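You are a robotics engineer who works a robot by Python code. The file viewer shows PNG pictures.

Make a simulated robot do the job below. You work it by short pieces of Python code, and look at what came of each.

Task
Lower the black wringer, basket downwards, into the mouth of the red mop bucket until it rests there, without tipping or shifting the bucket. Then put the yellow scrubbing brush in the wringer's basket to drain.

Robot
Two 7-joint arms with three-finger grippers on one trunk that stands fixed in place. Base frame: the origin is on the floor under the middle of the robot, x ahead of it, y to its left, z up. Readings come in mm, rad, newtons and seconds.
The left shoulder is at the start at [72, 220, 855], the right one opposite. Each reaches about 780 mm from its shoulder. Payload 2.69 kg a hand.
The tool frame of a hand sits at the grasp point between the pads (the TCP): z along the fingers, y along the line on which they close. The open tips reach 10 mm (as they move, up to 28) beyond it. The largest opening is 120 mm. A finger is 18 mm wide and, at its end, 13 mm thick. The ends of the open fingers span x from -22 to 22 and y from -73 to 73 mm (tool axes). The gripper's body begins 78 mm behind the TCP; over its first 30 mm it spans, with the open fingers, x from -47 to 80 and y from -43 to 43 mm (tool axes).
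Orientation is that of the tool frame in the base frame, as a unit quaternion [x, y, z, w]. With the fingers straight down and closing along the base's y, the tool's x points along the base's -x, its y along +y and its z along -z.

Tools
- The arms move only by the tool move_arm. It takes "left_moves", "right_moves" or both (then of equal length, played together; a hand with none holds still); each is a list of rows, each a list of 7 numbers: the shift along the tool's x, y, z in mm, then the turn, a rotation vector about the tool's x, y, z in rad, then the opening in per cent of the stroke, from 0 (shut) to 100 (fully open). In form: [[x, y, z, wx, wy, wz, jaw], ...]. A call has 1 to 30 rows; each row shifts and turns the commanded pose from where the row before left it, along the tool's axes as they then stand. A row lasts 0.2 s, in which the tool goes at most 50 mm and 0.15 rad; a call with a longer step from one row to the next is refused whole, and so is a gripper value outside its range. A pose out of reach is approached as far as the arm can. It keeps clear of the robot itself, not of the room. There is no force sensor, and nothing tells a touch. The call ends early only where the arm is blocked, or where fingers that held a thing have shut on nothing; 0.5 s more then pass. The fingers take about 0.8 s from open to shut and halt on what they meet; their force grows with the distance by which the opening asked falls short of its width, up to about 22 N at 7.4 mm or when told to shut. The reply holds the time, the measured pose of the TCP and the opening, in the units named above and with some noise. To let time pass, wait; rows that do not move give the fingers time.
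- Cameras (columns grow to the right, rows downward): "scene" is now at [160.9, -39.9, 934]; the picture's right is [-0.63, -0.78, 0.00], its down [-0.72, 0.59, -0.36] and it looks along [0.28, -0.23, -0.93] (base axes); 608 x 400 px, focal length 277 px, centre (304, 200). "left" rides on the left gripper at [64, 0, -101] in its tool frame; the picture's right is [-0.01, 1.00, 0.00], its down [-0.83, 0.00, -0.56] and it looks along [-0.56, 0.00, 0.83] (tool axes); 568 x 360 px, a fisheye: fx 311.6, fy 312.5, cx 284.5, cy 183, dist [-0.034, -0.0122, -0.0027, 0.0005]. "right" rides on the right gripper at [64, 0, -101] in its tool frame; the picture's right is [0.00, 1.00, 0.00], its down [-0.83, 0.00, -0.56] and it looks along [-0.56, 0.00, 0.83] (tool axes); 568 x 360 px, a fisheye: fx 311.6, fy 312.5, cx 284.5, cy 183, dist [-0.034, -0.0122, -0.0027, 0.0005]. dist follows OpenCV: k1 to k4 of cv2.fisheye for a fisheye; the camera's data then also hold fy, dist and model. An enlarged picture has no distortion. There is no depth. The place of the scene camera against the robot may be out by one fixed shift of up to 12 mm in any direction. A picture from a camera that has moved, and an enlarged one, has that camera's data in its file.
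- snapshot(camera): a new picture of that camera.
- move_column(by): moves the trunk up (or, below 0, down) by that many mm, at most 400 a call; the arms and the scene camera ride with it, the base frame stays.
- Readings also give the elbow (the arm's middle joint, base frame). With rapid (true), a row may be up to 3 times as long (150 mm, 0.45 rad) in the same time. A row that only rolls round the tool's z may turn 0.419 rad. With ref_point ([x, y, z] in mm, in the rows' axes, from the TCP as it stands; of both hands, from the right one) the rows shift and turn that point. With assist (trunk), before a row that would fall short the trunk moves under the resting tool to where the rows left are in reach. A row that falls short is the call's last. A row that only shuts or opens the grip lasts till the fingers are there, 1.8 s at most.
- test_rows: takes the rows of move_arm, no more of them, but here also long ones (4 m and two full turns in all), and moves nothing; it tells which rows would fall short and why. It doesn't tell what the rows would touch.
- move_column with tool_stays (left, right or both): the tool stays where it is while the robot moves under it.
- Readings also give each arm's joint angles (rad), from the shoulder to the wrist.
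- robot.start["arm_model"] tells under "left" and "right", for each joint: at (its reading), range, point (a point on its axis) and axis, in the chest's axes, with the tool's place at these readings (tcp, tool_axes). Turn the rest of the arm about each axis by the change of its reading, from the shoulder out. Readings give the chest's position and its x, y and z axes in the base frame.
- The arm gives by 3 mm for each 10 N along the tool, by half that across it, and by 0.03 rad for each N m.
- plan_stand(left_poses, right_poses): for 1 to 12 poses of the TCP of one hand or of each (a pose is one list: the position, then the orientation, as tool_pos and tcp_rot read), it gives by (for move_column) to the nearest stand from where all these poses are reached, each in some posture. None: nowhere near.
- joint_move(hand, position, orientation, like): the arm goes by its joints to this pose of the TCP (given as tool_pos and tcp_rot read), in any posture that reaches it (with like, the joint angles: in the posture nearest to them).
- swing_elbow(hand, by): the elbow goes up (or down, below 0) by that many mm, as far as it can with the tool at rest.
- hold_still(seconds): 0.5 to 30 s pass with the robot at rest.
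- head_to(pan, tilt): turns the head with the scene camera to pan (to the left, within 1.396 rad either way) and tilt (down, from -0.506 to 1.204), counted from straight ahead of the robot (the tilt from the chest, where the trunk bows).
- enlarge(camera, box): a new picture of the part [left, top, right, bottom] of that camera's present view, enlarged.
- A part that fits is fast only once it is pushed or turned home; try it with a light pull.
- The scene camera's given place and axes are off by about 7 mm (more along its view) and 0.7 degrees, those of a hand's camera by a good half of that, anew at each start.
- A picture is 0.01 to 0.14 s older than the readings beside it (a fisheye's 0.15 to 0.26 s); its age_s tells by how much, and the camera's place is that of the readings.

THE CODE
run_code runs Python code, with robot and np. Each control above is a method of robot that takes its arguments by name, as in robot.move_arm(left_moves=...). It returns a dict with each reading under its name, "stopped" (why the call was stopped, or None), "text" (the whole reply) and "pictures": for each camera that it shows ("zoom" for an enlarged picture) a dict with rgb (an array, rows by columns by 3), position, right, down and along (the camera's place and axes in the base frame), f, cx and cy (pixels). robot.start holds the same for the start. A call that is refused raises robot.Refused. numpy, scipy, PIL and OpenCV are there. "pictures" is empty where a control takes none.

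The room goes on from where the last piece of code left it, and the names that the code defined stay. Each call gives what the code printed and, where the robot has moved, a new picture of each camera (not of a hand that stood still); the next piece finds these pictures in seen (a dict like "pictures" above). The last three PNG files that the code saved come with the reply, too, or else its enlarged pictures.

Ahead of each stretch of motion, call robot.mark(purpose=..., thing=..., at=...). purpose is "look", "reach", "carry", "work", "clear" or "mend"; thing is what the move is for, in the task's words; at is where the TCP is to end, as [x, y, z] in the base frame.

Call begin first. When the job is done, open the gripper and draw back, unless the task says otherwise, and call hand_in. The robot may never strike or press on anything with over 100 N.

Request:
begin()

```text
The code runs in /workdir/runs/start0.
time_s: 0.0
left_tool_pos: [404.9, 46.8, 530.8]
left_tcp_rot: [0.0, 1.0, -0.001, -0.001]
left_finger_gap: 119.8
left_joint angles: [2.454, 0.209, 0.89, 1.827, 1.7, 0.913, -1.658]
left_elbow: [357.6, 258.8, 913.5]
right_tool_pos: [438.9, -318.5, 575.3]
right_tcp_rot: [0.0, 1.0, 0.0, -0.001]
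right_finger_gap: 119.8
right_joint angles: [2.927, 0.202, -0.173, 1.841, -0.014, -0.447, -0.253]
right_elbow: [302.8, -283.6, 1022.4]
trunk travel left (down, up): [-223.0, 215.0]
chest position: [54.9, -0.9, 866.1]
chest axes: [[0.8134, -0.0003, -0.5816], [0.0004, 1.0, 0.0], [0.5816, -0.0002, 0.8134]]
head pan, tilt: [-0.682, 1.201]
at 0 s; pictures: scene, right, left
```

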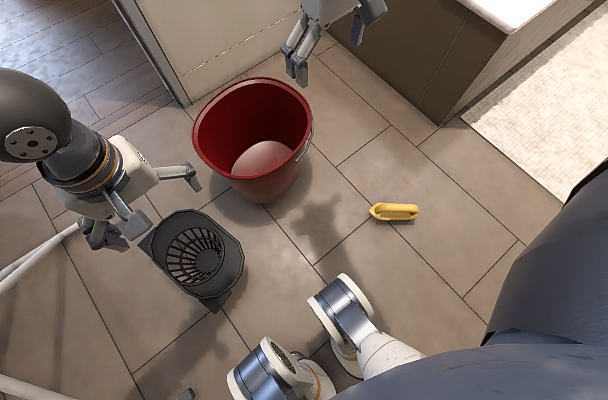

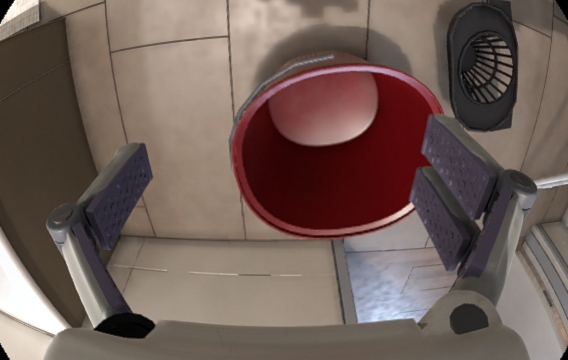

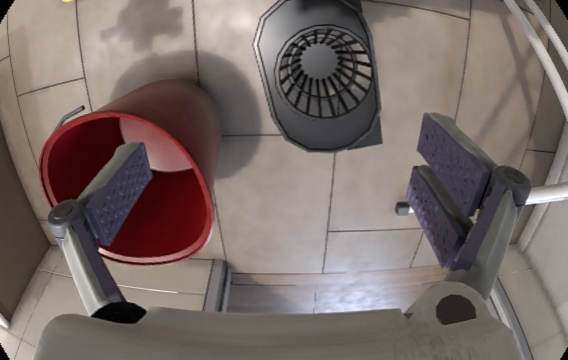

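```python
import numpy as np, cv2
from PIL import Image
print(robot.start.keys())
print(robot.start['text'])
print(robot.start['arm_model'])
for k,v in robot.start['pictures'].items():
    print(k,{a:b for a,b in v.items() if a!='rgb'})
z1=robot.enlarge(camera='scene',box=[125,195,265,325])
z2=robot.enlarge(camera='scene',box=[180,65,330,215])
z3=robot.enlarge(camera='scene',box=[355,180,435,240])
for z in (z1,z2,z3):
    print(z['text']); print({a:b for a,b in z['pictures']['zoom'].items() if a!='rgb'}, z['pictures']['zoom']['rgb'].shape)
```

```text
dict_keys(['stopped', 'text', 'time_s', 'left_tool_pos', 'left_tcp_rot', 'left_finger_gap', 'left_joint angles', 'left_elbow', 'right_tool_pos', 'right_tcp_rot', 'right_finger_gap', 'right_joint angles', 'right_elbow', 'trunk travel left (down, up)', 'chest position', 'chest axes', 'head pan, tilt', 'pictures', 'arm_model'])
time_s: 0.0
left_tool_pos: [404.9, 46.8, 530.8]
left_tcp_rot: [0.0, 1.0, -0.001, -0.001]
left_finger_gap: 119.8
left_joint angles: [2.454, 0.209, 0.89, 1.827, 1.7, 0.913, -1.658]
left_elbow: [357.6, 258.8, 913.5]
right_tool_pos: [438.9, -318.5, 575.3]
right_tcp_rot: [0.0, 1.0, 0.0, -0.001]
right_finger_gap: 119.8
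right_joint angles: [2.927, 0.202, -0.173, 1.841, -0.014, -0.447, -0.253]
right_elbow: [302.8, -283.6, 1022.4]
trunk travel left (down, up): [-223.0, 215.0]
chest position: [54.9, -0.9, 866.1]
chest axes: [[0.8134, -0.0003, -0.5816], [0.0004, 1.0, 0.0], [0.5816, -0.0002, 0.8134]]
head pan, tilt: [-0.682, 1.201]
{'left': {'at': [2.45376, 0.20926, 0.89099, 1.82684, 1.70013, 0.91333, -1.65876], 'range': [[-1.15192, 2.96706], [-0.40143, 2.56563], [-2.56563, 2.56563], [0.03491, 2.51327], [-2.86234, 2.86234], [-2.00713, 2.00713], [-3.00197, 3.00197]], 'point': [[20.0, 154.2, 0.0], [20.0, 220.2, 0.0], [74.3, 238.4, 66.0], [217.5, 259.2, 212.3], [274.2, 191.6, 191.8], [349.4, 47.5, 108.3], [381.4, 47.5, 63.5]], 'axis': [[0.0, -1.0, 0.0], [-0.7726, 0.0, 0.6349], [-0.621, -0.2078, -0.7557], [0.5179, 0.6149, -0.5947], [-0.4119, 0.7885, 0.4567], [0.8103, 0.0876, 0.5795], [-0.5817, 0.0, 0.8134]], 'slides': [False, False, False, False, False, False, False], 'tcp': [477.6, 47.5, -71.0], 'tool_axes': [[-0.8134, 0.0004, -0.5817], [0.0003, 1.0, 0.0002], [0.5817, 0.0, -0.8134]]}, 'right': {'at': [2.92674, 0.20281, -0.17226, 1.8408, -0.01361, -0.4468, -0.25255], 'range': [[-1.15192, 2.96706], [-0.40143, 2.56563], [-2.56563, 2.56563], [0.03491, 2.51327], [-2.86234, 2.86234], [-2.00713, 2.00713], [-3.00197, 3.00197]], 'point': [[20.0, -154.2, 0.0], [20.0, -220.2, 0.0], [38.2, -237.8, 83.6], [107.8, -283.6, 271.8], [195.1, -299.7, 253.9], [353.2, -319.4, 164.3], [385.2, -319.4, 119.6]], 'axis': [[0.0, -1.0, 0.0], [0.977, 0.0, -0.2131], [0.2088, -0.2014, 0.957], [0.2098, 0.965, 0.1573], [0.8649, -0.1081, -0.4901], [-0.2035, -0.9682, -0.1456], [0.5817, 0.0, -0.8134]], 'slides': [False, False, False, False, False, False, False], 'tcp': [481.4, -319.4, -15.0], 'tool_axes': [[-0.8134, 0.0004, -0.5817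], [0.0003, 1.0, 0.0003], [0.5817, 0.0, -0.8134]]}}
scene {'position': array([160.9, -39.9, 934. ]), 'right': array([-0.6317, -0.7753,  0.    ]), 'down': array([-0.7226,  0.5887, -0.3624]), 'along': array([ 0.2809, -0.2289, -0.932 ]), 'f': 276.9, 'cx': 304.0, 'cy': 200.0, 'age_s': 0.027}
right {'position': array([ 373.9, -319.7,  676.7]), 'right': array([-4.9e-03,  1.0e+00,  4.0e-04]), 'down': array([0.8313, 0.0039, 0.5559]), 'along': array([ 0.5559,  0.0031, -0.8313]), 'f': 311.6, 'cx': 284.5, 'cy': 183.0, 'fy': 312.5, 'dist': array([-0.034 , -0.0122, -0.0027,  0.0005]), 'model': 'fisheye', 'age_s': 0.21}
left {'position': array([341.6,  46.8, 633.5]), 'right': array([ 4.9e-03,  1.0e+00, -7.0e-04]), 'down': array([ 0.8309, -0.0037,  0.5565]), 'along': array([ 0.5565, -0.0033, -0.8309]), 'f': 311.6, 'cx': 284.5, 'cy': 183.0, 'fy': 312.5, 'dist': array([-0.034 , -0.0122, -0.0027,  0.0005]), 'model': 'fisheye', 'age_s': 0.194}
3.08 times; it has an f, cx and cy of its own
{'position': array([160.9, -39.9, 934. ]), 'right': array([-0.6317, -0.7753,  0.    ]), 'down': array([-0.7226,  0.5887, -0.3624]), 'along': array([ 0.2809, -0.2289, -0.932 ]), 'f': 852.1, 'cx': 639.4, 'cy': 15.4, 'age_s': 0.027} (400, 608, 3)
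2.67 times; it has an f, cx and cy of its own
{'position': array([160.9, -39.9, 934. ]), 'right': array([-0.6317, -0.7753,  0.    ]), 'down': array([-0.7226,  0.5887, -0.3624]), 'along': array([ 0.2809, -0.2289, -0.932 ]), 'f': 738.5, 'cx': 434.7, 'cy': 360.0, 'age_s': 0.027} (400, 608, 3)
6.67 times; it has an f, cx and cy of its own
{'position': array([160.9, -39.9, 934. ]), 'right': array([-0.6317, -0.7753,  0.    ]), 'down': array([-0.7226,  0.5887, -0.3624]), 'along': array([ 0.2809, -0.2289, -0.932 ]), 'f': 1846.1, 'cx': -302.7, 'cy': 133.3, 'age_s': 0.027} (400, 608, 3)
at 0 s; pictures: 002_zoom.png, 003_zoom.png, 004_zoom.png
```

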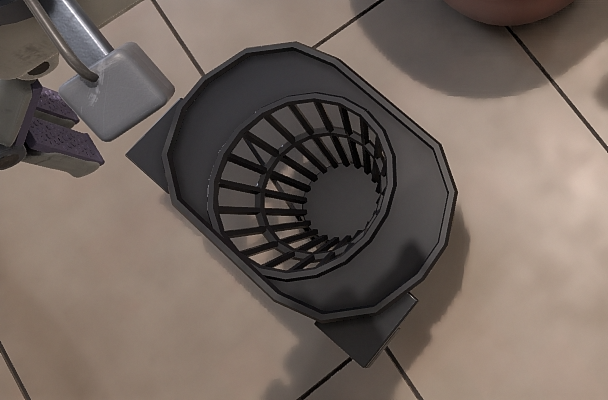

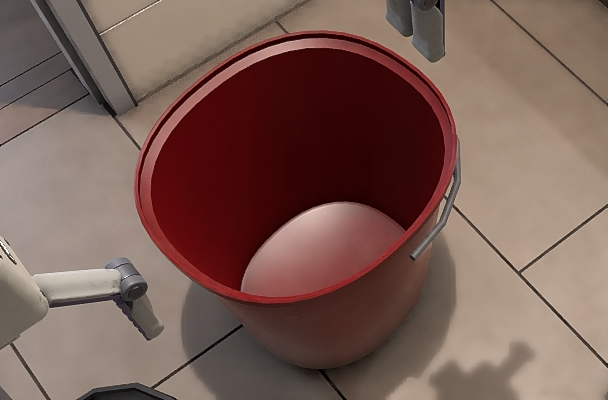

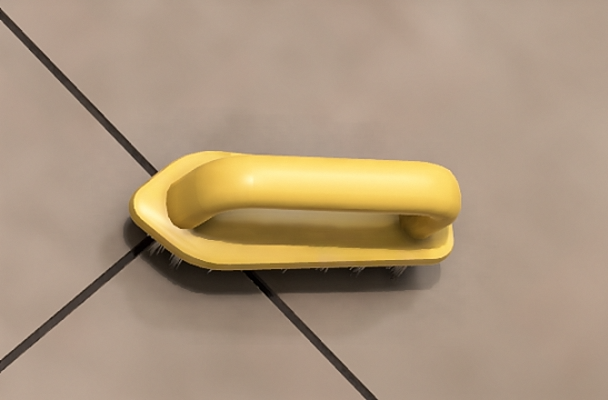

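```python
z4=robot.enlarge(camera='left',box=[230,0,410,170])
z5=robot.enlarge(camera='right',box=[425,0,545,140])
z6=robot.enlarge(camera='right',box=[220,40,460,250])
for z in (z4,z5,z6):
    print(z['text']); print({a:b for a,b in z['pictures']['zoom'].items() if a!='rgb'}, z['pictures']['zoom']['rgb'].shape)
```

```text
2.57 times; it has an f, cx and cy of its own
{'position': array([341.6,  46.8, 633.5]), 'right': array([ 4.9e-03,  1.0e+00, -7.0e-04]), 'down': array([ 0.8309, -0.0037,  0.5565]), 'along': array([ 0.5565, -0.0033, -0.8309]), 'f': 802.1, 'cx': 163.9, 'cy': 594.3, 'age_s': 0.194} (568, 568, 3)
1.71 times; it has an f, cx and cy of its own
{'position': array([ 373.9, -319.7,  676.7]), 'right': array([-4.9e-03,  1.0e+00,  4.0e-04]), 'down': array([0.8313, 0.0039, 0.5559]), 'along': array([ 0.5559,  0.0031, -0.8313]), 'f': 533.5, 'cx': -262.8, 'cy': 614.8, 'age_s': 0.21} (568, 568, 3)
1.94 times; it has an f, cx and cy of its own
{'position': array([ 373.9, -319.7,  676.7]), 'right': array([-4.9e-03,  1.0e+00,  4.0e-04]), 'down': array([0.8313, 0.0039, 0.5559]), 'along': array([ 0.5559,  0.0031, -0.8313]), 'f': 603.4, 'cx': 137.8, 'cy': 383.3, 'age_s': 0.21} (568, 568, 3)
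at 0 s; pictures: 005_zoom.png, 006_zoom.png, 007_zoom.png
```

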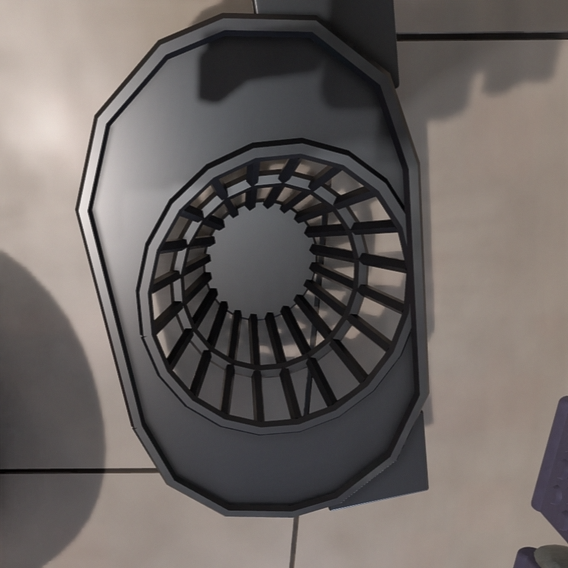

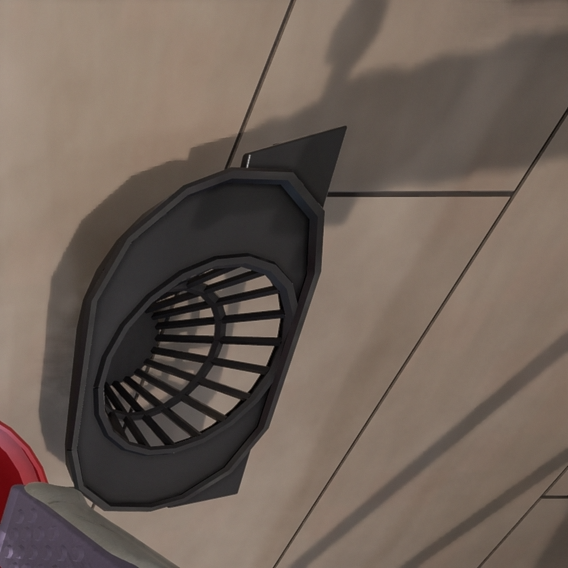

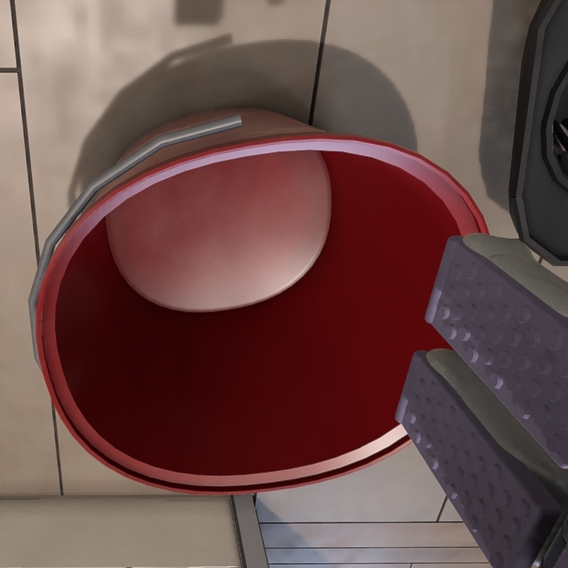

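```python
def ray(p,u,v):
    if p.get('model')=='fisheye':
        K=np.array([[p['f'],0,p['cx']],[0,p['fy'],p['cy']],[0,0,1.]])
        xy=cv2.fisheye.undistortPoints(np.array([[[u,v]]],float),K,np.array(p['dist'],float))[0,0]
    else:
        xy=[(u-p['cx'])/p['f'],(v-p['cy'])/p['f']]
    d=xy[0]*np.array(p['right'])+xy[1]*np.array(p['down'])+np.array(p['along'])
    return np.array(p['position'],float),d/np.linalg.norm(d)
def atz(p,u,v,z):
    o,d=ray(p,u,v); return o+d*(z-o[2])/d[2]
def proj(p,X):
    X=np.atleast_2d(np.array(X,float))-np.array(p['position'])
    c=np.stack([X@np.array(p['right']),X@np.array(p['down']),X@np.array(p['along'])],1)
    if p.get('model')=='fisheye':
        r=np.hypot(c[:,0],c[:,1]); th=np.arctan2(r,c[:,2]); k=p['dist']
        td=th*(1+k[0]*th**2+k[1]*th**4+k[2]*th**6+k[3]*th**8)
        return np.stack([p['cx']+p['f']*td*c[:,0]/np.maximum(r,1e-9),p['cy']+p['fy']*td*c[:,1]/np.maximum(r,1e-9)],1)
    return np.stack([p['cx']+p['f']*c[:,0]/c[:,2],p['cy']+p['f']*c[:,1]/c[:,2]],1)
def tri(obs):
    A=np.zeros((3,3));b=np.zeros(3);R=[]
    for p,u,v in obs:
        o,d=ray(p,u,v);M=np.eye(3)-np.outer(d,d);A+=M;b+=M@o;R.append((o,M))
    X=np.linalg.solve(A,b)
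    return X.round(1),[round(float(np.linalg.norm(M@(X-o))),1) for o,M in R]
def zoom(cam,box):
    return robot.enlarge(camera=cam,box=box)['pictures']['zoom']
def save(p,name,gamma=0.55,s=2):
    a=p['rgb'] if isinstance(p,dict) else p
    a=(255*(a/255.)**gamma).astype(np.uint8)
    a=cv2.resize(a,None,fx=s,fy=s,interpolation=cv2.INTER_CUBIC)
    Image.fromarray(a).save(name)
Z1,Z2,Z3,Z4,Z5,Z6=[z['pictures']['zoom'] for z in (z1,z2,z3,z4,z5,z6)]
save(Z1,'a.png');save(Z4,'b.png');save(Z5,'c.png')
```

```text
at 0 s; pictures: a.png, b.png, c.png
```

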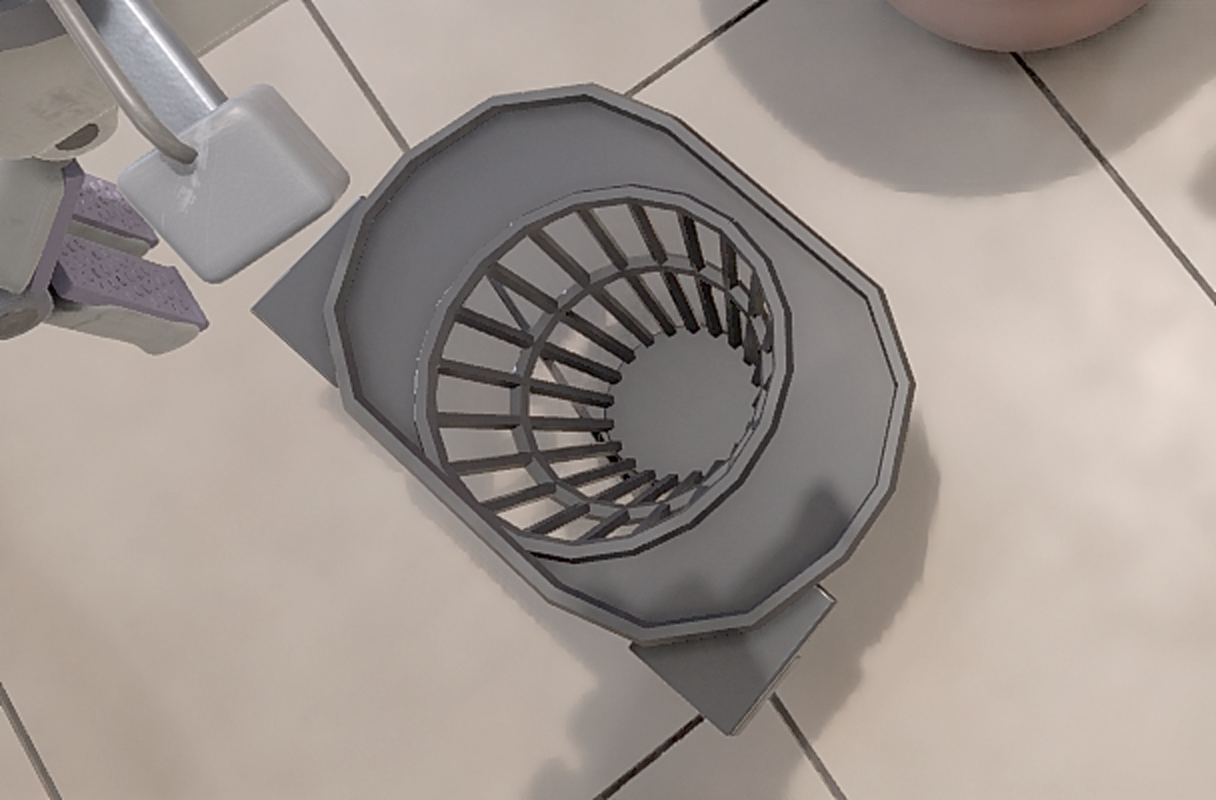

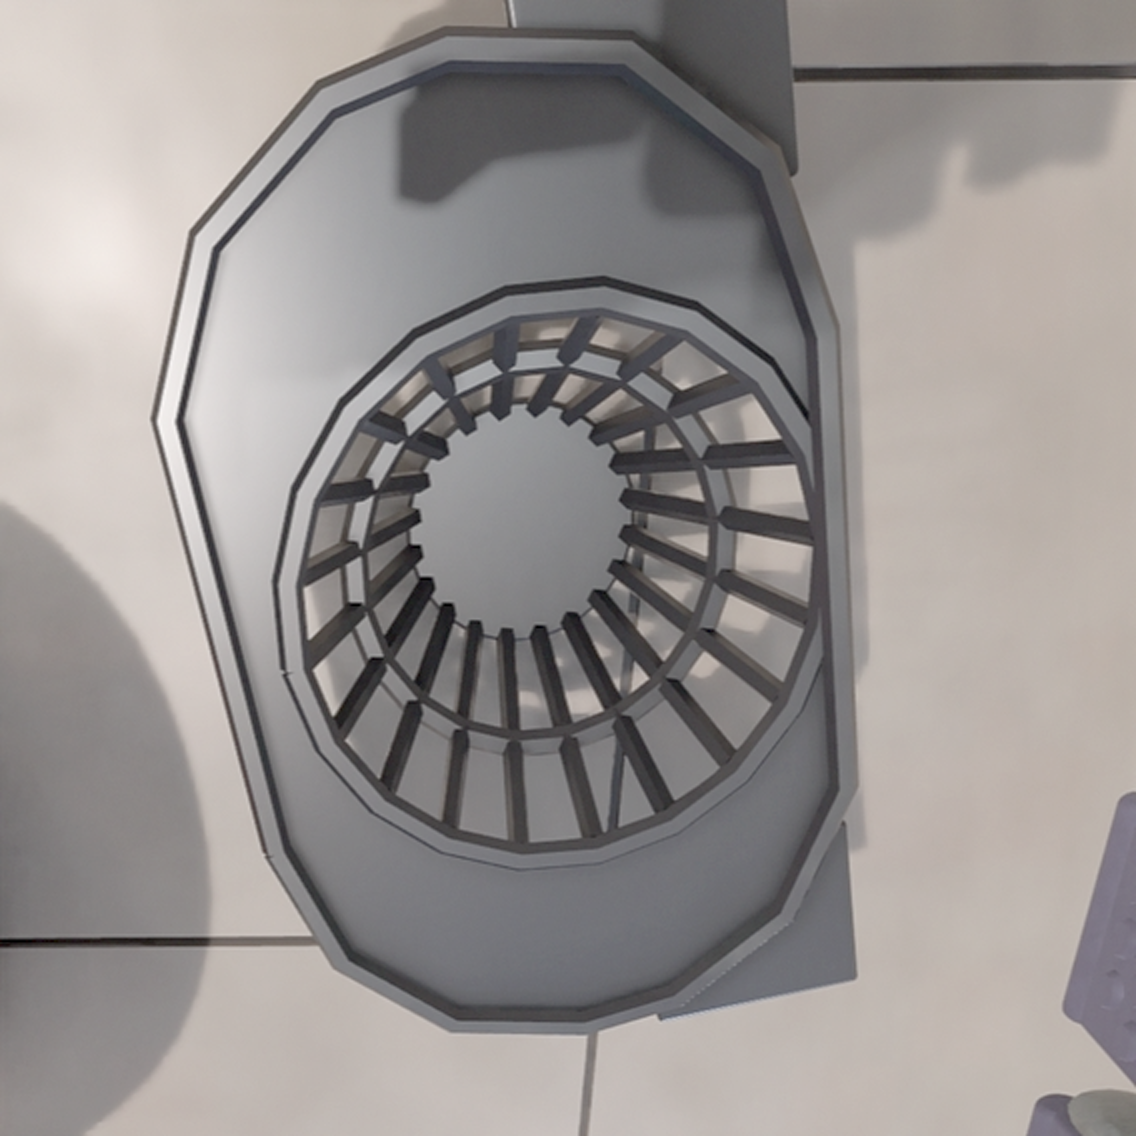

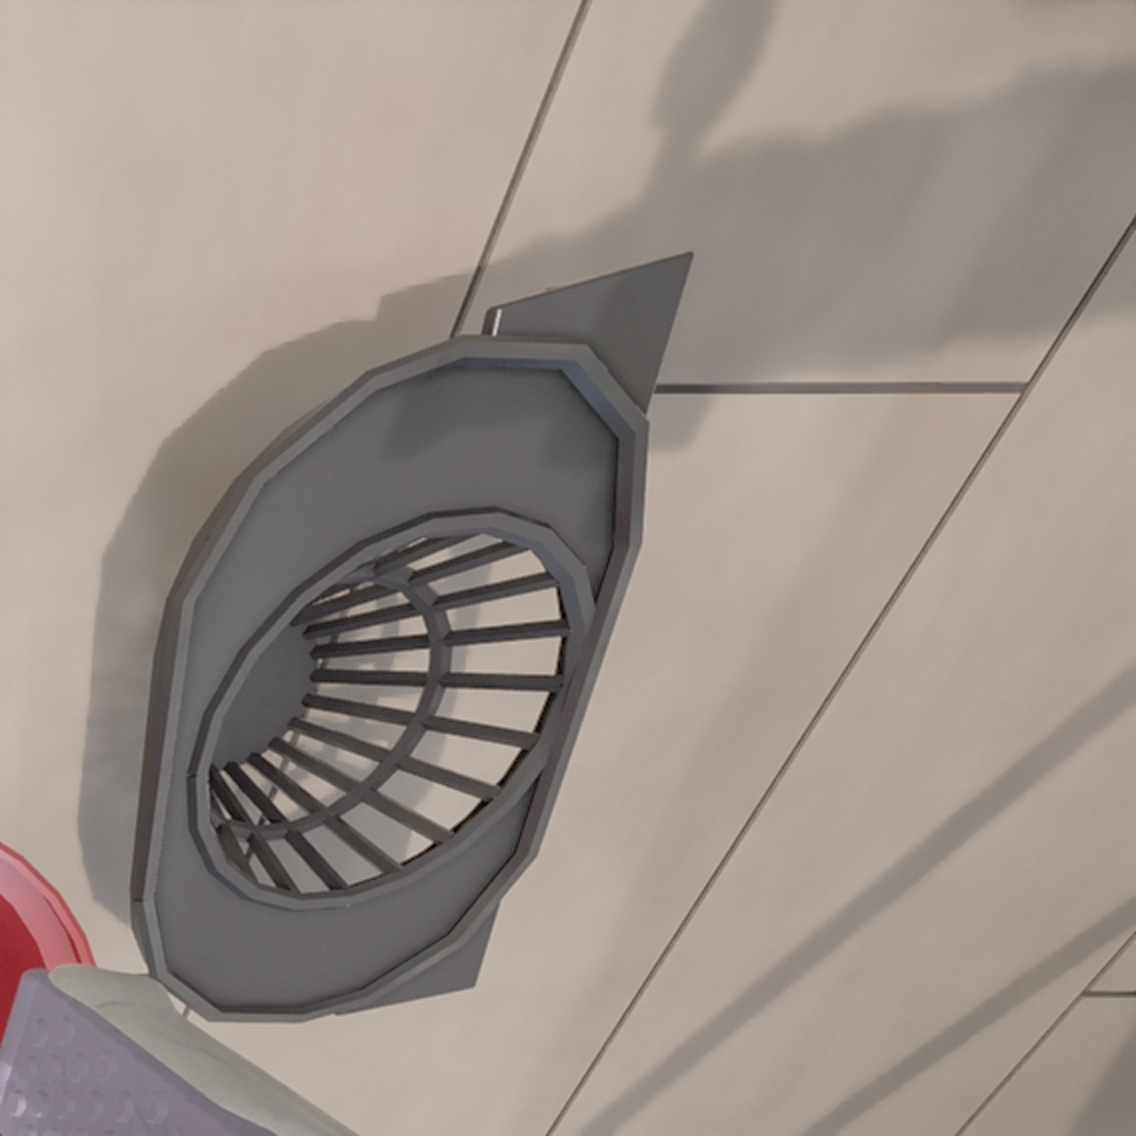

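```python
def T(a=None,b=None,c=None):
    o=[]
    for p,q in ((Z1,a),(Z4,b),(Z5,c)):
        if q: o.append((p,q[0]/2-.25,q[1]/2-.25))
    return tri(o)
print('near tab outer',T((733,735),None,(692,253)))
print('near tab inner',T((835,600),None,(493,310)))
print('near tab root',T((631,648),(797,174),None))
print('far tab outer',T((252,311),(857,977),(475,987)))
print('far tab inner',T((363,197),(660,1018),None))
print('far tab root',T((337,386),(846,822),None))
V=[((850,556),(445,34),(457,343)),((755,627),(636,38),(586,347)),((640,640),(780,146),(646,420)),((548,599),(836,327),(638,545)),((343,405),(857,795),(533,860)),((325,310),(793,918),(466,945)),((408,152),(595,1031),(300,1019)),((492,98),(450,1029),(217,1018)),((592,86),(336,966),(154,975)),((678,121),(272,856),(143,900)),((878,288),(158,418),(182,597)),((909,385),(195,235),(250,478)),((890,490),(321,86),(368,378))]
for v in V: print(T(*v))
print('basket bottom',T((685,405),(522,520),None))
print('floor cross',T(None,None,None) if False else '')
save(Z2,'a.png');save(Z6,'b.png')
Z7=zoom('left',[30,70,240,280]);save(Z7,'c.png')
```

```text
near tab outer (array([292.9, 152.5, 127.1]), [6.8, 6.8])
near tab inner (array([310.7,  86.2, 126.2]), [7.9, 7.9])
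near tab root (array([355. , 168.5, 139.4]), [0.1, 0.1])
far tab outer (array([593.5, 230.3, 123.9]), [9.9, 0.7, 10.5])
far tab inner (array([492. , 109.9, 350.1]), [2.1, 2.1])
far tab root (array([502.5, 188.2, 215.7]), [1.7, 1.7])
(array([322.5,  73.5, 129.9]), [5.9, 3.5, 8.5])
(array([323.6, 122. , 134.1]), [5.5, 3.2, 8.2])
(array([347.9, 162.3, 134.2]), [8.8, 2.2, 10.4])
(array([389.8, 185.1, 133.6]), [7.8, 1.6, 9.3])
(array([523.3, 215.1, 133. ]), [8.8, 1.5, 10.2])
(array([564.9, 199.4, 138.1]), [9.6, 1.1, 10.0])
(array([609.6, 135. , 134. ]), [11.3, 3.8, 11.6])
(array([606.9,  86.3, 137.6]), [10.7, 1.3, 10.8])
(array([584.3,  46.1, 133.3]), [10.1, 1.9, 10.5])
(array([542.9,  24.1, 135. ]), [8.3, 3.0, 9.3])
(array([411.3,  -5.7, 135.9]), [8.7, 3.9, 10.5])
(array([367. ,   8.1, 132.5]), [7.1, 2.7, 9.0])
(array([333.9,  42.1, 132.1]), [6.6, 2.9, 8.8])
basket bottom (array([455.3, 108.8,  63.1]), [2.0, 2.0])
floor cross
at 0 s; pictures: a.png, b.png, c.png
```

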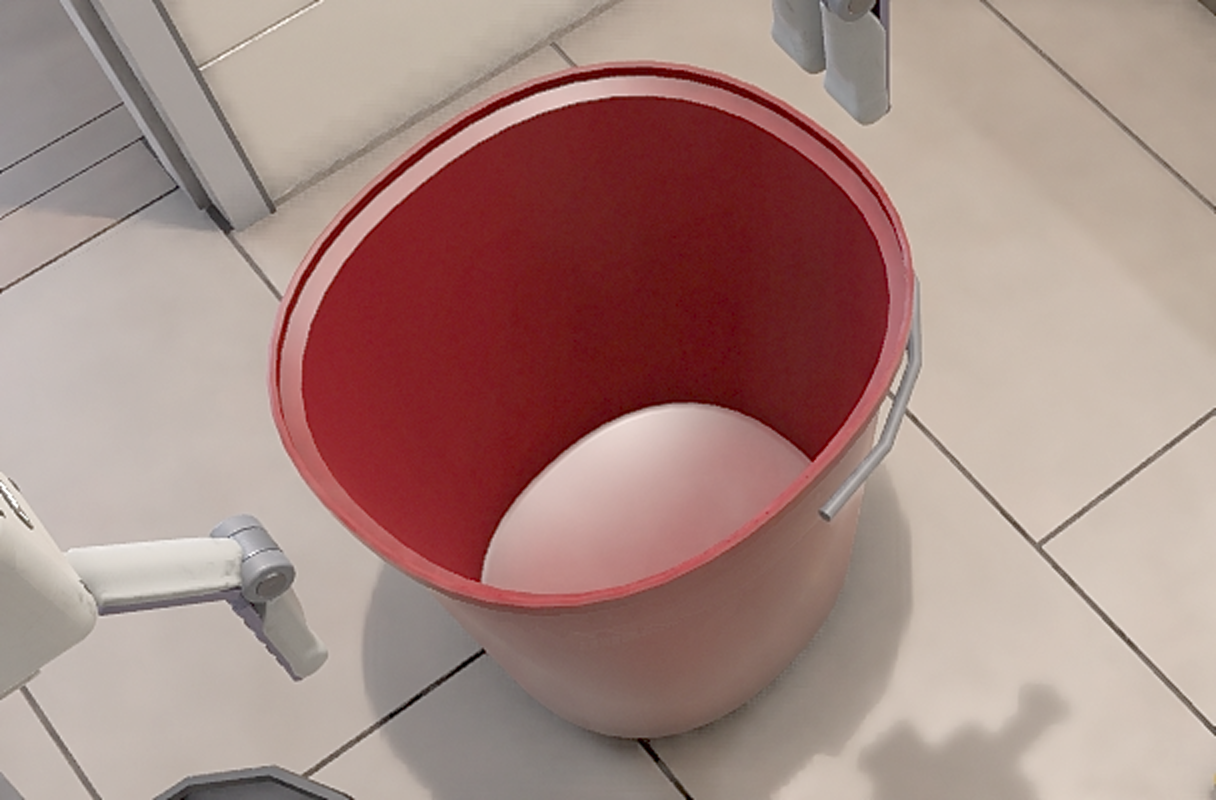

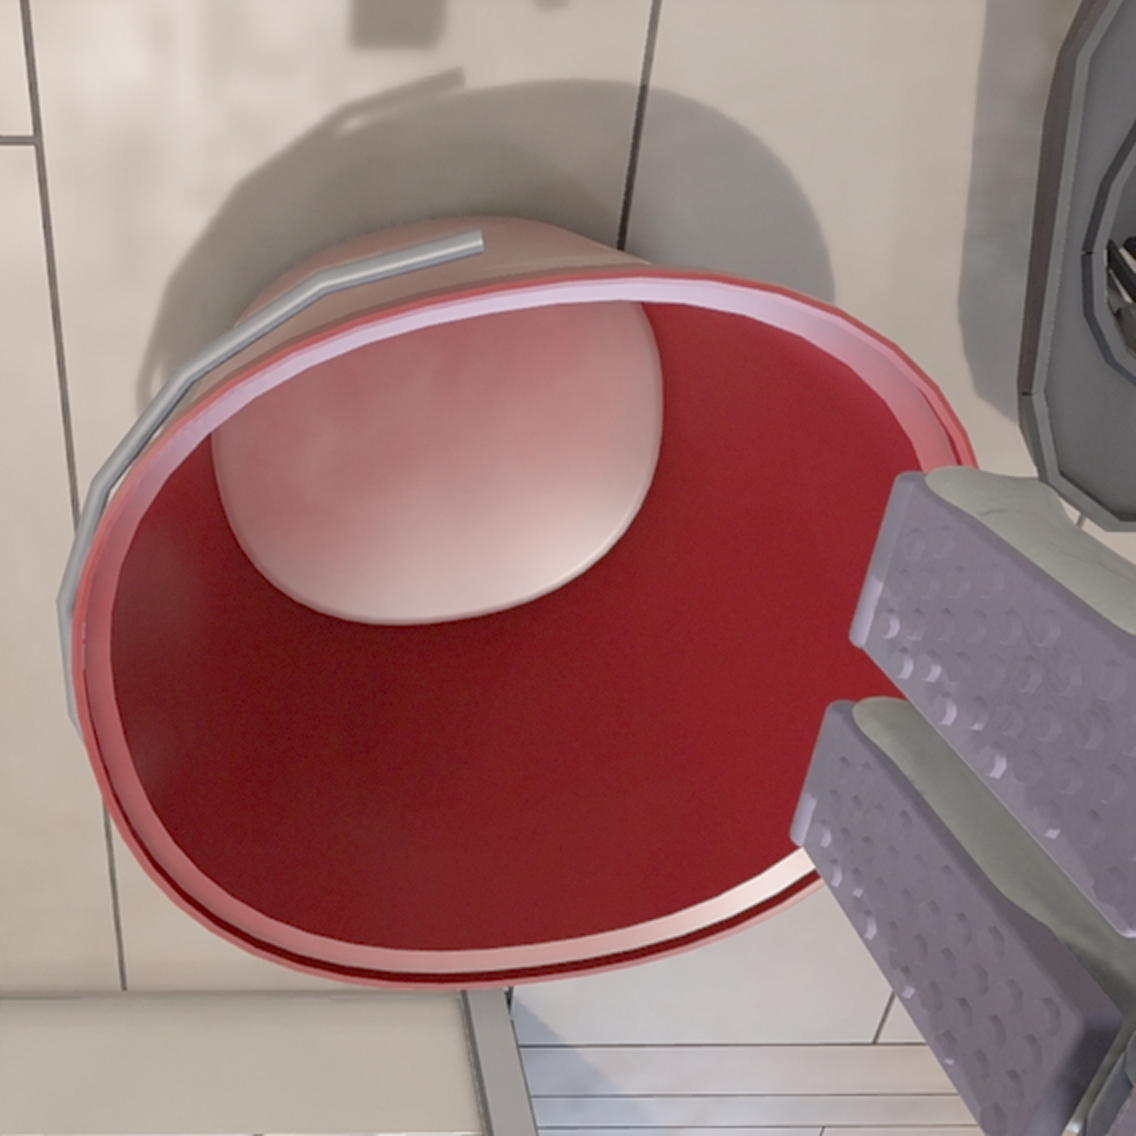

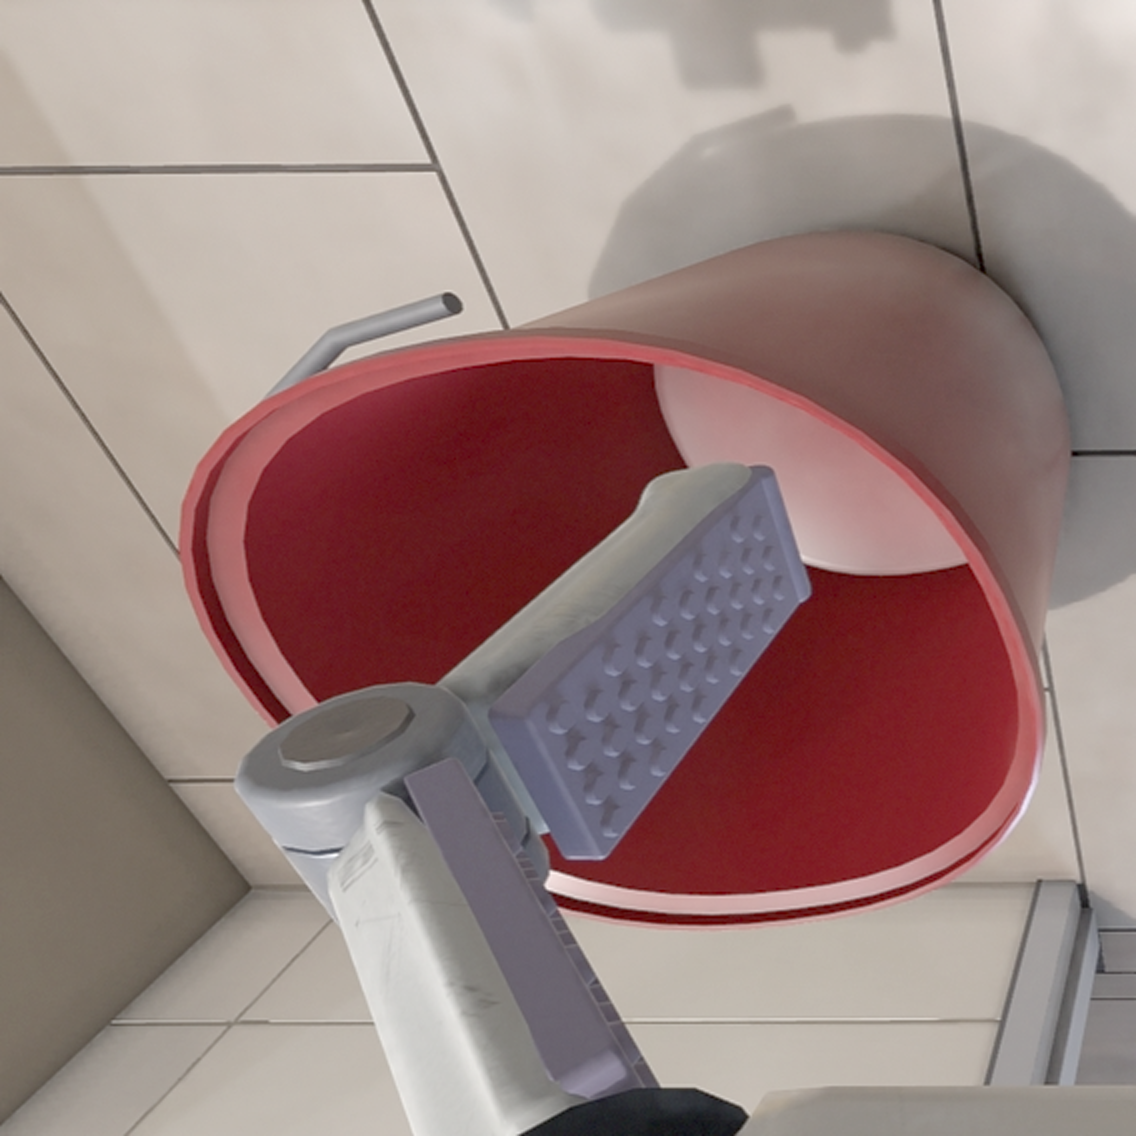

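```python
S0=robot.start['pictures']
def ortho(p,z,xr,yr,res=1.0):
    xs=np.arange(xr[1],xr[0],-res); ys=np.arange(yr[1],yr[0],-res)
    Y,X=np.meshgrid(ys,xs); P=np.stack([X.ravel(),Y.ravel(),np.full(X.size,z)],1)
    uv=proj(p,P).astype(np.float32)
    return cv2.remap(p['rgb'],uv[:,0].reshape(X.shape),uv[:,1].reshape(X.shape),cv2.INTER_CUBIC)
for k,n in (('scene','a.png'),('left','b.png'),('right','c.png')):
    save(ortho(S0[k],0,(-100,1100),(-900,600),1.5),n,0.8,1)
```

```text
at 0 s; pictures: a.png, b.png, c.png
```

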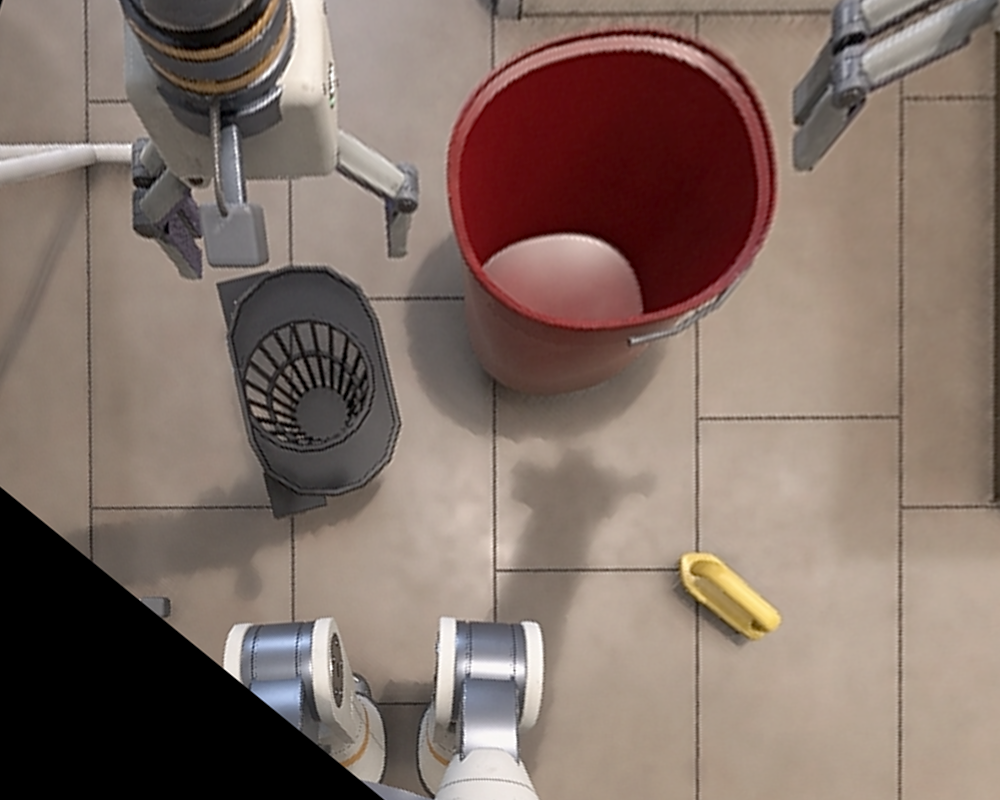

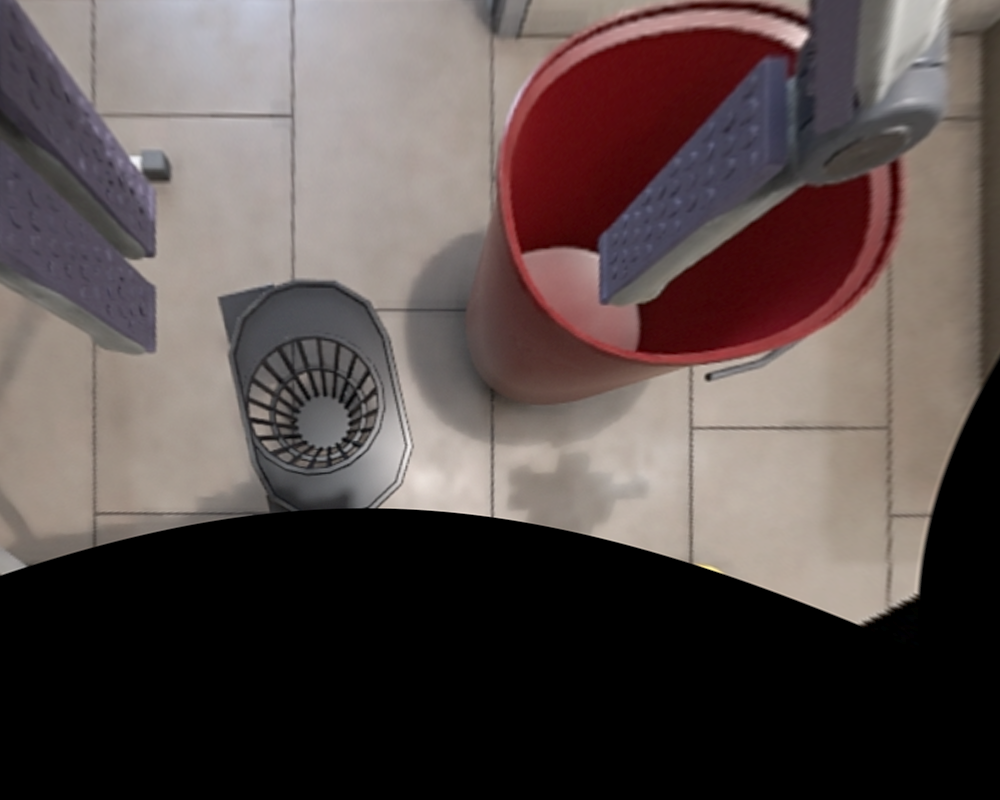

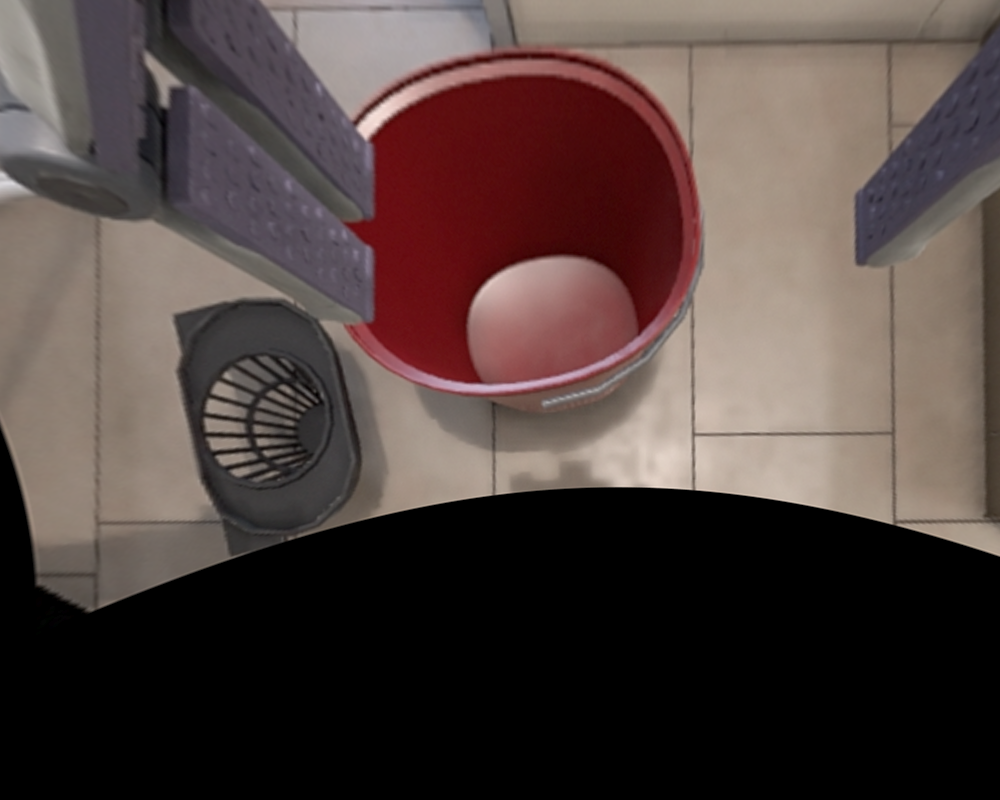

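```python
from scipy.spatial.transform import Rotation as Rot, Slerp
from scipy.optimize import least_squares
from scipy.ndimage import gaussian_filter1d, map_coordinates
def tiles(cam):
    out=[]
    if cam=='scene':
        for y in (0,125,250):
            for x in (0,190,380): out.append(zoom(cam,[x,y,x+228,y+150]))
    else:
        for y in (0,130):
            for x in (10,140,270,400): out.append(zoom(cam,[x,y,x+160,y+160]))
    return out
TL={c:tiles(c) for c in ('scene','left','right')}
LINES=[('y',460,(100,1050)),('y',160,(100,1050)),('y',-140,(100,1030)),('y',-440,(-50,1030)),('y',-740,(-50,1030)),
       ('x',328,(175,445)),('x',928,(175,445)),('x',635,(-125,145)),('x',236,(-425,-155)),('x',457,(-725,-455)),('x',327,(-860,-755)),('x',925,(-860,-755))]
def linepts(ts,win=28,step=25,cor=None):
    out=[]
    gs=[t['rgb'].astype(float) for t in ts]
    for li,(ax,c,(a,b)) in enumerate(LINES):
        for s in np.arange(a,b,step):
            off=np.arange(-win,win+.01,.25)
            best=None
            for t,g in zip(ts,gs):
                tc=cor(t) if cor else t
                def P(o,ds): 
                    o=np.atleast_1d(o)
                    return np.stack([np.full(len(o),s+ds),c+o,0*o],1) if ax=='y' else np.stack([c+o,np.full(len(o),s+ds),0*o],1)
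                if (P(0.,0)[0]-tc['position'])@tc['along']<50: continue
                uv=proj(tc,P(off,0)); H,W=g.shape[:2]
                if uv.min()<6 or uv[:,0].max()>W-7 or uv[:,1].max()>H-7: continue
                pr=np.mean([map_coordinates(g.mean(2),proj(tc,P(off,ds))[:,::-1].T,order=1) for ds in (-5,-2.5,0,2.5,5)],0)
                sm=gaussian_filter1d(pr,4); k=28
                resp=np.minimum(sm[:-2*k],sm[2*k:])-sm[k:-k]
                i=resp.argmax()+k
                l,r=sm[i-k],sm[i+k]
                if resp.max()<0.18*min(l,r) or min(l,r)<70 or abs(l-r)>0.12*l: continue
                w=np.clip(min(l,r)-pr[i-k:i+k+1]-0.25*resp.max(),0,None)
                o=(w*off[i-k:i+k+1]).sum()/w.sum()
                u,v=proj(tc,P(o,0))[0]
                best=(li,np.array([(u-t['cx'])/t['f'],(v-t['cy'])/t['f'],1.]),P(o,0)[0]); break
            if best: out.append(best)
    return out
LP={c:linepts(TL[c]) for c in TL}
for c in LP:
    print(c,len(LP[c]))
    for li in range(len(LINES)):
        q=[p[2] for p in LP[c] if p[0]==li]
        if q: print(LINES[li][:2],[(int(a[0]),round(float(a[1]),1)) if LINES[li][0]=='y' else (int(a[1]),round(float(a[0]),1)) for a in q[::2]])
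Image.fromarray(np.zeros((8,8,3),np.uint8)).save('a.png')
```

```text
scene 154
('y', 460) [(300, 463.3), (350, 463.9), (400, 464.2), (450, 464.8), (500, 465.4), (550, 465.9), (600, 466.3), (650, 466.9), (700, 467.2), (750, 468.0), (825, 468.3), (925, 469.7), (1000, 470.3)]
('y', 160) [(100, 154.5), (150, 151.6), (200, 160.7), (250, 161.0), (300, 161.4), (750, 164.5), (800, 164.9), (1000, 177.2)]
('y', -140) [(225, -141.8), (275, -141.6), (325, -141.4), (375, -141.1), (425, -141.1), (475, -140.8), (1000, -138.8)]
('y', -440) [(-50, -445.5), (0, -445.6), (50, -445.4), (100, -445.4), (150, -445.5), (300, -445.2), (350, -445.2), (400, -445.1), (450, -445.1), (525, -445.0), (575, -444.9), (625, -445.7)]
('y', -740) [(-50, -749.1), (0, -749.1), (50, -749.2), (100, -749.2), (150, -749.4), (200, -749.5), (250, -749.6), (300, -749.8), (350, -749.8), (400, -750.1), (450, -750.2), (525, -750.6), (575, -750.5), (625, -750.6), (675, -750.7), (725, -750.8), (775, -750.9), (825, -751.0), (875, -751.1), (925, -751.2)]
('x', 328) [(225, 338.3), (375, 337.3), (425, 337.1)]
('x', 928) [(425, 946.6)]
('x', 635) [(-75, 651.4), (-25, 650.9), (25, 650.7)]
('x', 236) [(-400, 244.7), (-350, 244.3), (-300, 244.0), (-225, 243.6), (-175, 243.3)]
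('x', 457) [(-725, 472.6), (-675, 472.4), (-625, 472.1), (-575, 471.8), (-525, 471.4), (-475, 471.0)]
('x', 327) [(-860, 338.3), (-810, 338.1), (-760, 337.7)]
left 153
('y', 460) [(100, 458.9), (150, 459.1), (275, 459.5), (350, 459.7), (400, 459.8), (450, 460.0), (500, 460.4), (550, 460.5), (975, 463.1), (1025, 463.4)]
('y', 160) [(100, 160.4), (150, 160.5), (200, 160.6), (250, 160.8), (575, 149.5), (725, 162.8), (775, 162.9), (825, 163.1), (875, 163.3), (950, 163.5), (1000, 163.7)]
('y', -140) [(100, -137.8), (150, -137.6), (250, -137.5), (300, -137.5), (350, -137.3), (400, -137.3), (450, -137.2), (750, -154.6), (875, -136.0), (925, -135.9), (975, -135.7), (1025, -135.6)]
('y', -440) [(-25, -435.3), (25, -435.4), (75, -435.4), (125, -435.4), (275, -435.3), (325, -435.3), (375, -435.3), (425, -435.3), (475, -435.3), (525, -435.3)]
('y', -740) [(100, -732.7), (150, -732.7), (200, -732.8), (250, -732.8), (300, -732.8), (375, -732.9), (425, -732.8), (475, -733.1), (525, -733.2), (575, -733.2), (625, -733.2), (675, -732.9)]
('x', 328) [(225, 331.1), (400, 330.3)]
('x', 928) [(175, 929.2), (225, 929.0), (275, 929.0), (325, 929.0), (375, 928.9), (425, 928.8)]
('x', 635) [(-75, 636.5), (-25, 637.2), (25, 637.1)]
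('x', 236) [(-375, 237.4), (-325, 236.8), (-250, 236.8), (-200, 236.7)]
('x', 457) [(-725, 459.7), (-675, 459.5), (-625, 459.1), (-575, 459.4), (-525, 459.3), (-475, 458.6)]
('x', 327) [(-835, 327.7), (-785, 327.6)]
('x', 925) [(-860, 924.5), (-810, 923.9)]
right 136
('y', 460) [(100, 456.5), (150, 456.5), (275, 456.0), (325, 455.8), (375, 455.6), (425, 455.5), (475, 455.4), (525, 455.4), (575, 455.2), (625, 455.1), (675, 455.0), (725, 455.0)]
('y', 160) [(100, 158.4), (150, 158.3), (200, 158.4), (250, 158.4), (650, 159.4)]
('y', -140) [(100, -141.0), (150, -140.7), (275, -140.1), (325, -139.8), (375, -139.3), (425, -139.1)]
('y', -440) [(-25, -442.5), (25, -442.1), (75, -441.8), (125, -441.3), (200, -428.1), (275, -440.2), (325, -439.6), (375, -439.3), (425, -438.9), (500, -438.1), (550, -437.8), (600, -437.4), (900, -434.5), (950, -434.0), (1000, -433.5)]
('y', -740) [(-25, -744.5), (25, -743.9), (75, -743.3), (125, -742.7), (175, -742.1), (225, -741.5), (275, -741.0), (325, -740.4), (375, -739.7), (425, -739.3), (500, -738.4), (550, -738.0), (600, -737.3), (650, -736.5), (700, -736.3), (925, -733.0), (975, -732.3), (1025, -731.8)]
('x', 328) [(275, 317.1), (425, 316.2)]
('x', 236) [(-400, 226.1), (-250, 224.9), (-200, 224.6)]
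('x', 457) [(-725, 451.3), (-675, 450.7), (-625, 450.2), (-575, 449.9), (-525, 449.5), (-475, 449.3)]
('x', 327) [(-860, 319.0), (-810, 318.6), (-760, 318.4)]
('x', 925) [(-760, 915.6)]
at 0 s; pictures: a.png
```

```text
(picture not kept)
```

```python
def Rcam(p):
    M=np.stack([p['right'],p['down'],p['along']],1).astype(float); U,_,Vt=np.linalg.svd(M); return U@Vt
def corr(p,e):
    R=Rcam(p); q=dict(p); q['position']=np.array(p['position'])+R@e[:3]
    R2=R@Rot.from_rotvec(e[3:]).as_matrix(); q['right'],q['down'],q['along']=R2.T; return q
cams=['scene','left','right']
PTS=[[('scene',Z1,v[0]),('left',Z4,v[1]),('right',Z5,v[2])] for v in V]
PTS+=[[('scene',Z1,(252,311)),('left',Z4,(857,977)),('right',Z5,(475,987))],[('scene',Z1,(733,735)),('right',Z5,(692,253))],[('scene',Z2,(826,516)),('right',Z6,(482,241)),('left',Z7,(451,304))]]
def res(x):
    E={c:x[6*i:6*i+6] for i,c in enumerate(cams)}; y0,sp,yaw=x[18:21]; xo=x[21:]
    val=[y0-sp*i for i in range(5)]+[xo[0],xo[0]+2*sp,xo[1],xo[2],xo[3],xo[4],xo[4]+2*sp]
    r=[]
    for c in cams:
        q=corr(TL[c][0],E[c]); R=Rcam(q)
        for li,d,_ in LP[c]:
            d=R@d; P=q['position']-d*q['position'][2]/d[2]
            X=P[0]*np.cos(yaw)+P[1]*np.sin(yaw); Y=-P[0]*np.sin(yaw)+P[1]*np.cos(yaw)
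            e=((Y if LINES[li][0]=='y' else X)-val[li])/0.5
            r.append(np.sign(e)*np.sqrt(np.log1p(e*e)))
    for ob in PTS:
        o=[(corr(p,E[c]),u/2-.25,v/2-.25) for c,p,(u,v) in ob]
        A=np.zeros((3,3));b=np.zeros(3);RR=[]
        for p,u,v in o:
            oo,d=ray(p,u,v);M=np.eye(3)-np.outer(d,d);A+=M;b+=M@oo;RR.append((oo,M))
        X=np.linalg.solve(A,b)
        for oo,M in RR: r+=list(M@(X-oo)/1.5)
    r+=list(E['scene'][:3]/8)+list(E['scene'][3:]/0.008)
    for c in ('left','right'): r+=list(E[c][:3]/2.5)+list(E[c][3:]/0.005)
    return np.array(r)
x0=np.r_[np.zeros(18),460,300,0,328,635,236,457,327]
sol=least_squares(res,x0,x_scale=np.r_[np.tile([1,1,1,.002,.002,.002],3),1,1,.002,np.ones(5)])
np.set_printoptions(suppress=True,precision=4,linewidth=150)
print(sol.cost,sol.x[:18].reshape(3,6),sol.x[18:])
E={c:sol.x[6*i:6*i+6] for i,c in enumerate(cams)}
for ob in PTS: print(tri([(corr(p,E[c]),u/2-.25,v/2-.25) for c,p,(u,v) in ob]))
```

```text
64.45855284293118 [[ 1.3645  3.209  10.1943 -0.0105  0.003  -0.    ]
 [ 0.8335 -0.6546 -2.3137  0.0029 -0.0004 -0.0014]
 [-0.704   0.8879  2.01   -0.0082  0.002   0.0052]] [459.318  299.0914   0.004  327.6845 633.4992 231.999  454.0793 321.4953]
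(array([320.8,  76.5, 121.8]), [1.6, 0.6, 1.1])
(array([321.9, 125.5, 126.2]), [2.1, 0.7, 1.5])
(array([346.6, 166.3, 125.9]), [1.2, 1.1, 0.7])
(array([388.9, 189.2, 125.3]), [0.4, 0.5, 0.8])
(array([523.7, 219.1, 124.8]), [1.3, 0.7, 0.5])
(array([565.6, 203. , 130.1]), [1.2, 0.7, 0.8])
(array([610.7, 138.1, 125.7]), [3.0, 3.0, 0.7])
(array([607.7,  88.8, 129.5]), [0.3, 0.3, 0.1])
(array([584.9,  48.3, 125. ]), [0.6, 0.6, 0.1])
(array([543.2,  26.2, 126.6]), [2.3, 1.3, 1.0])
(array([410.3,  -3.4, 127.1]), [0.9, 0.9, 0.9])
(array([365.6,  10.5, 124.1]), [0.6, 0.4, 0.6])
(array([332.2,  44.9, 123.9]), [0.6, 0.2, 0.7])
(array([594.4, 234.1, 116.1]), [1.0, 0.4, 0.7])
(array([292.2, 158.8, 116.1]), [1.6, 1.6])
(array([ 453.4, -252.8,  261.4]), [1.3, 0.7, 0.7])
at 0 s; pictures: none, as the robot has not moved
```

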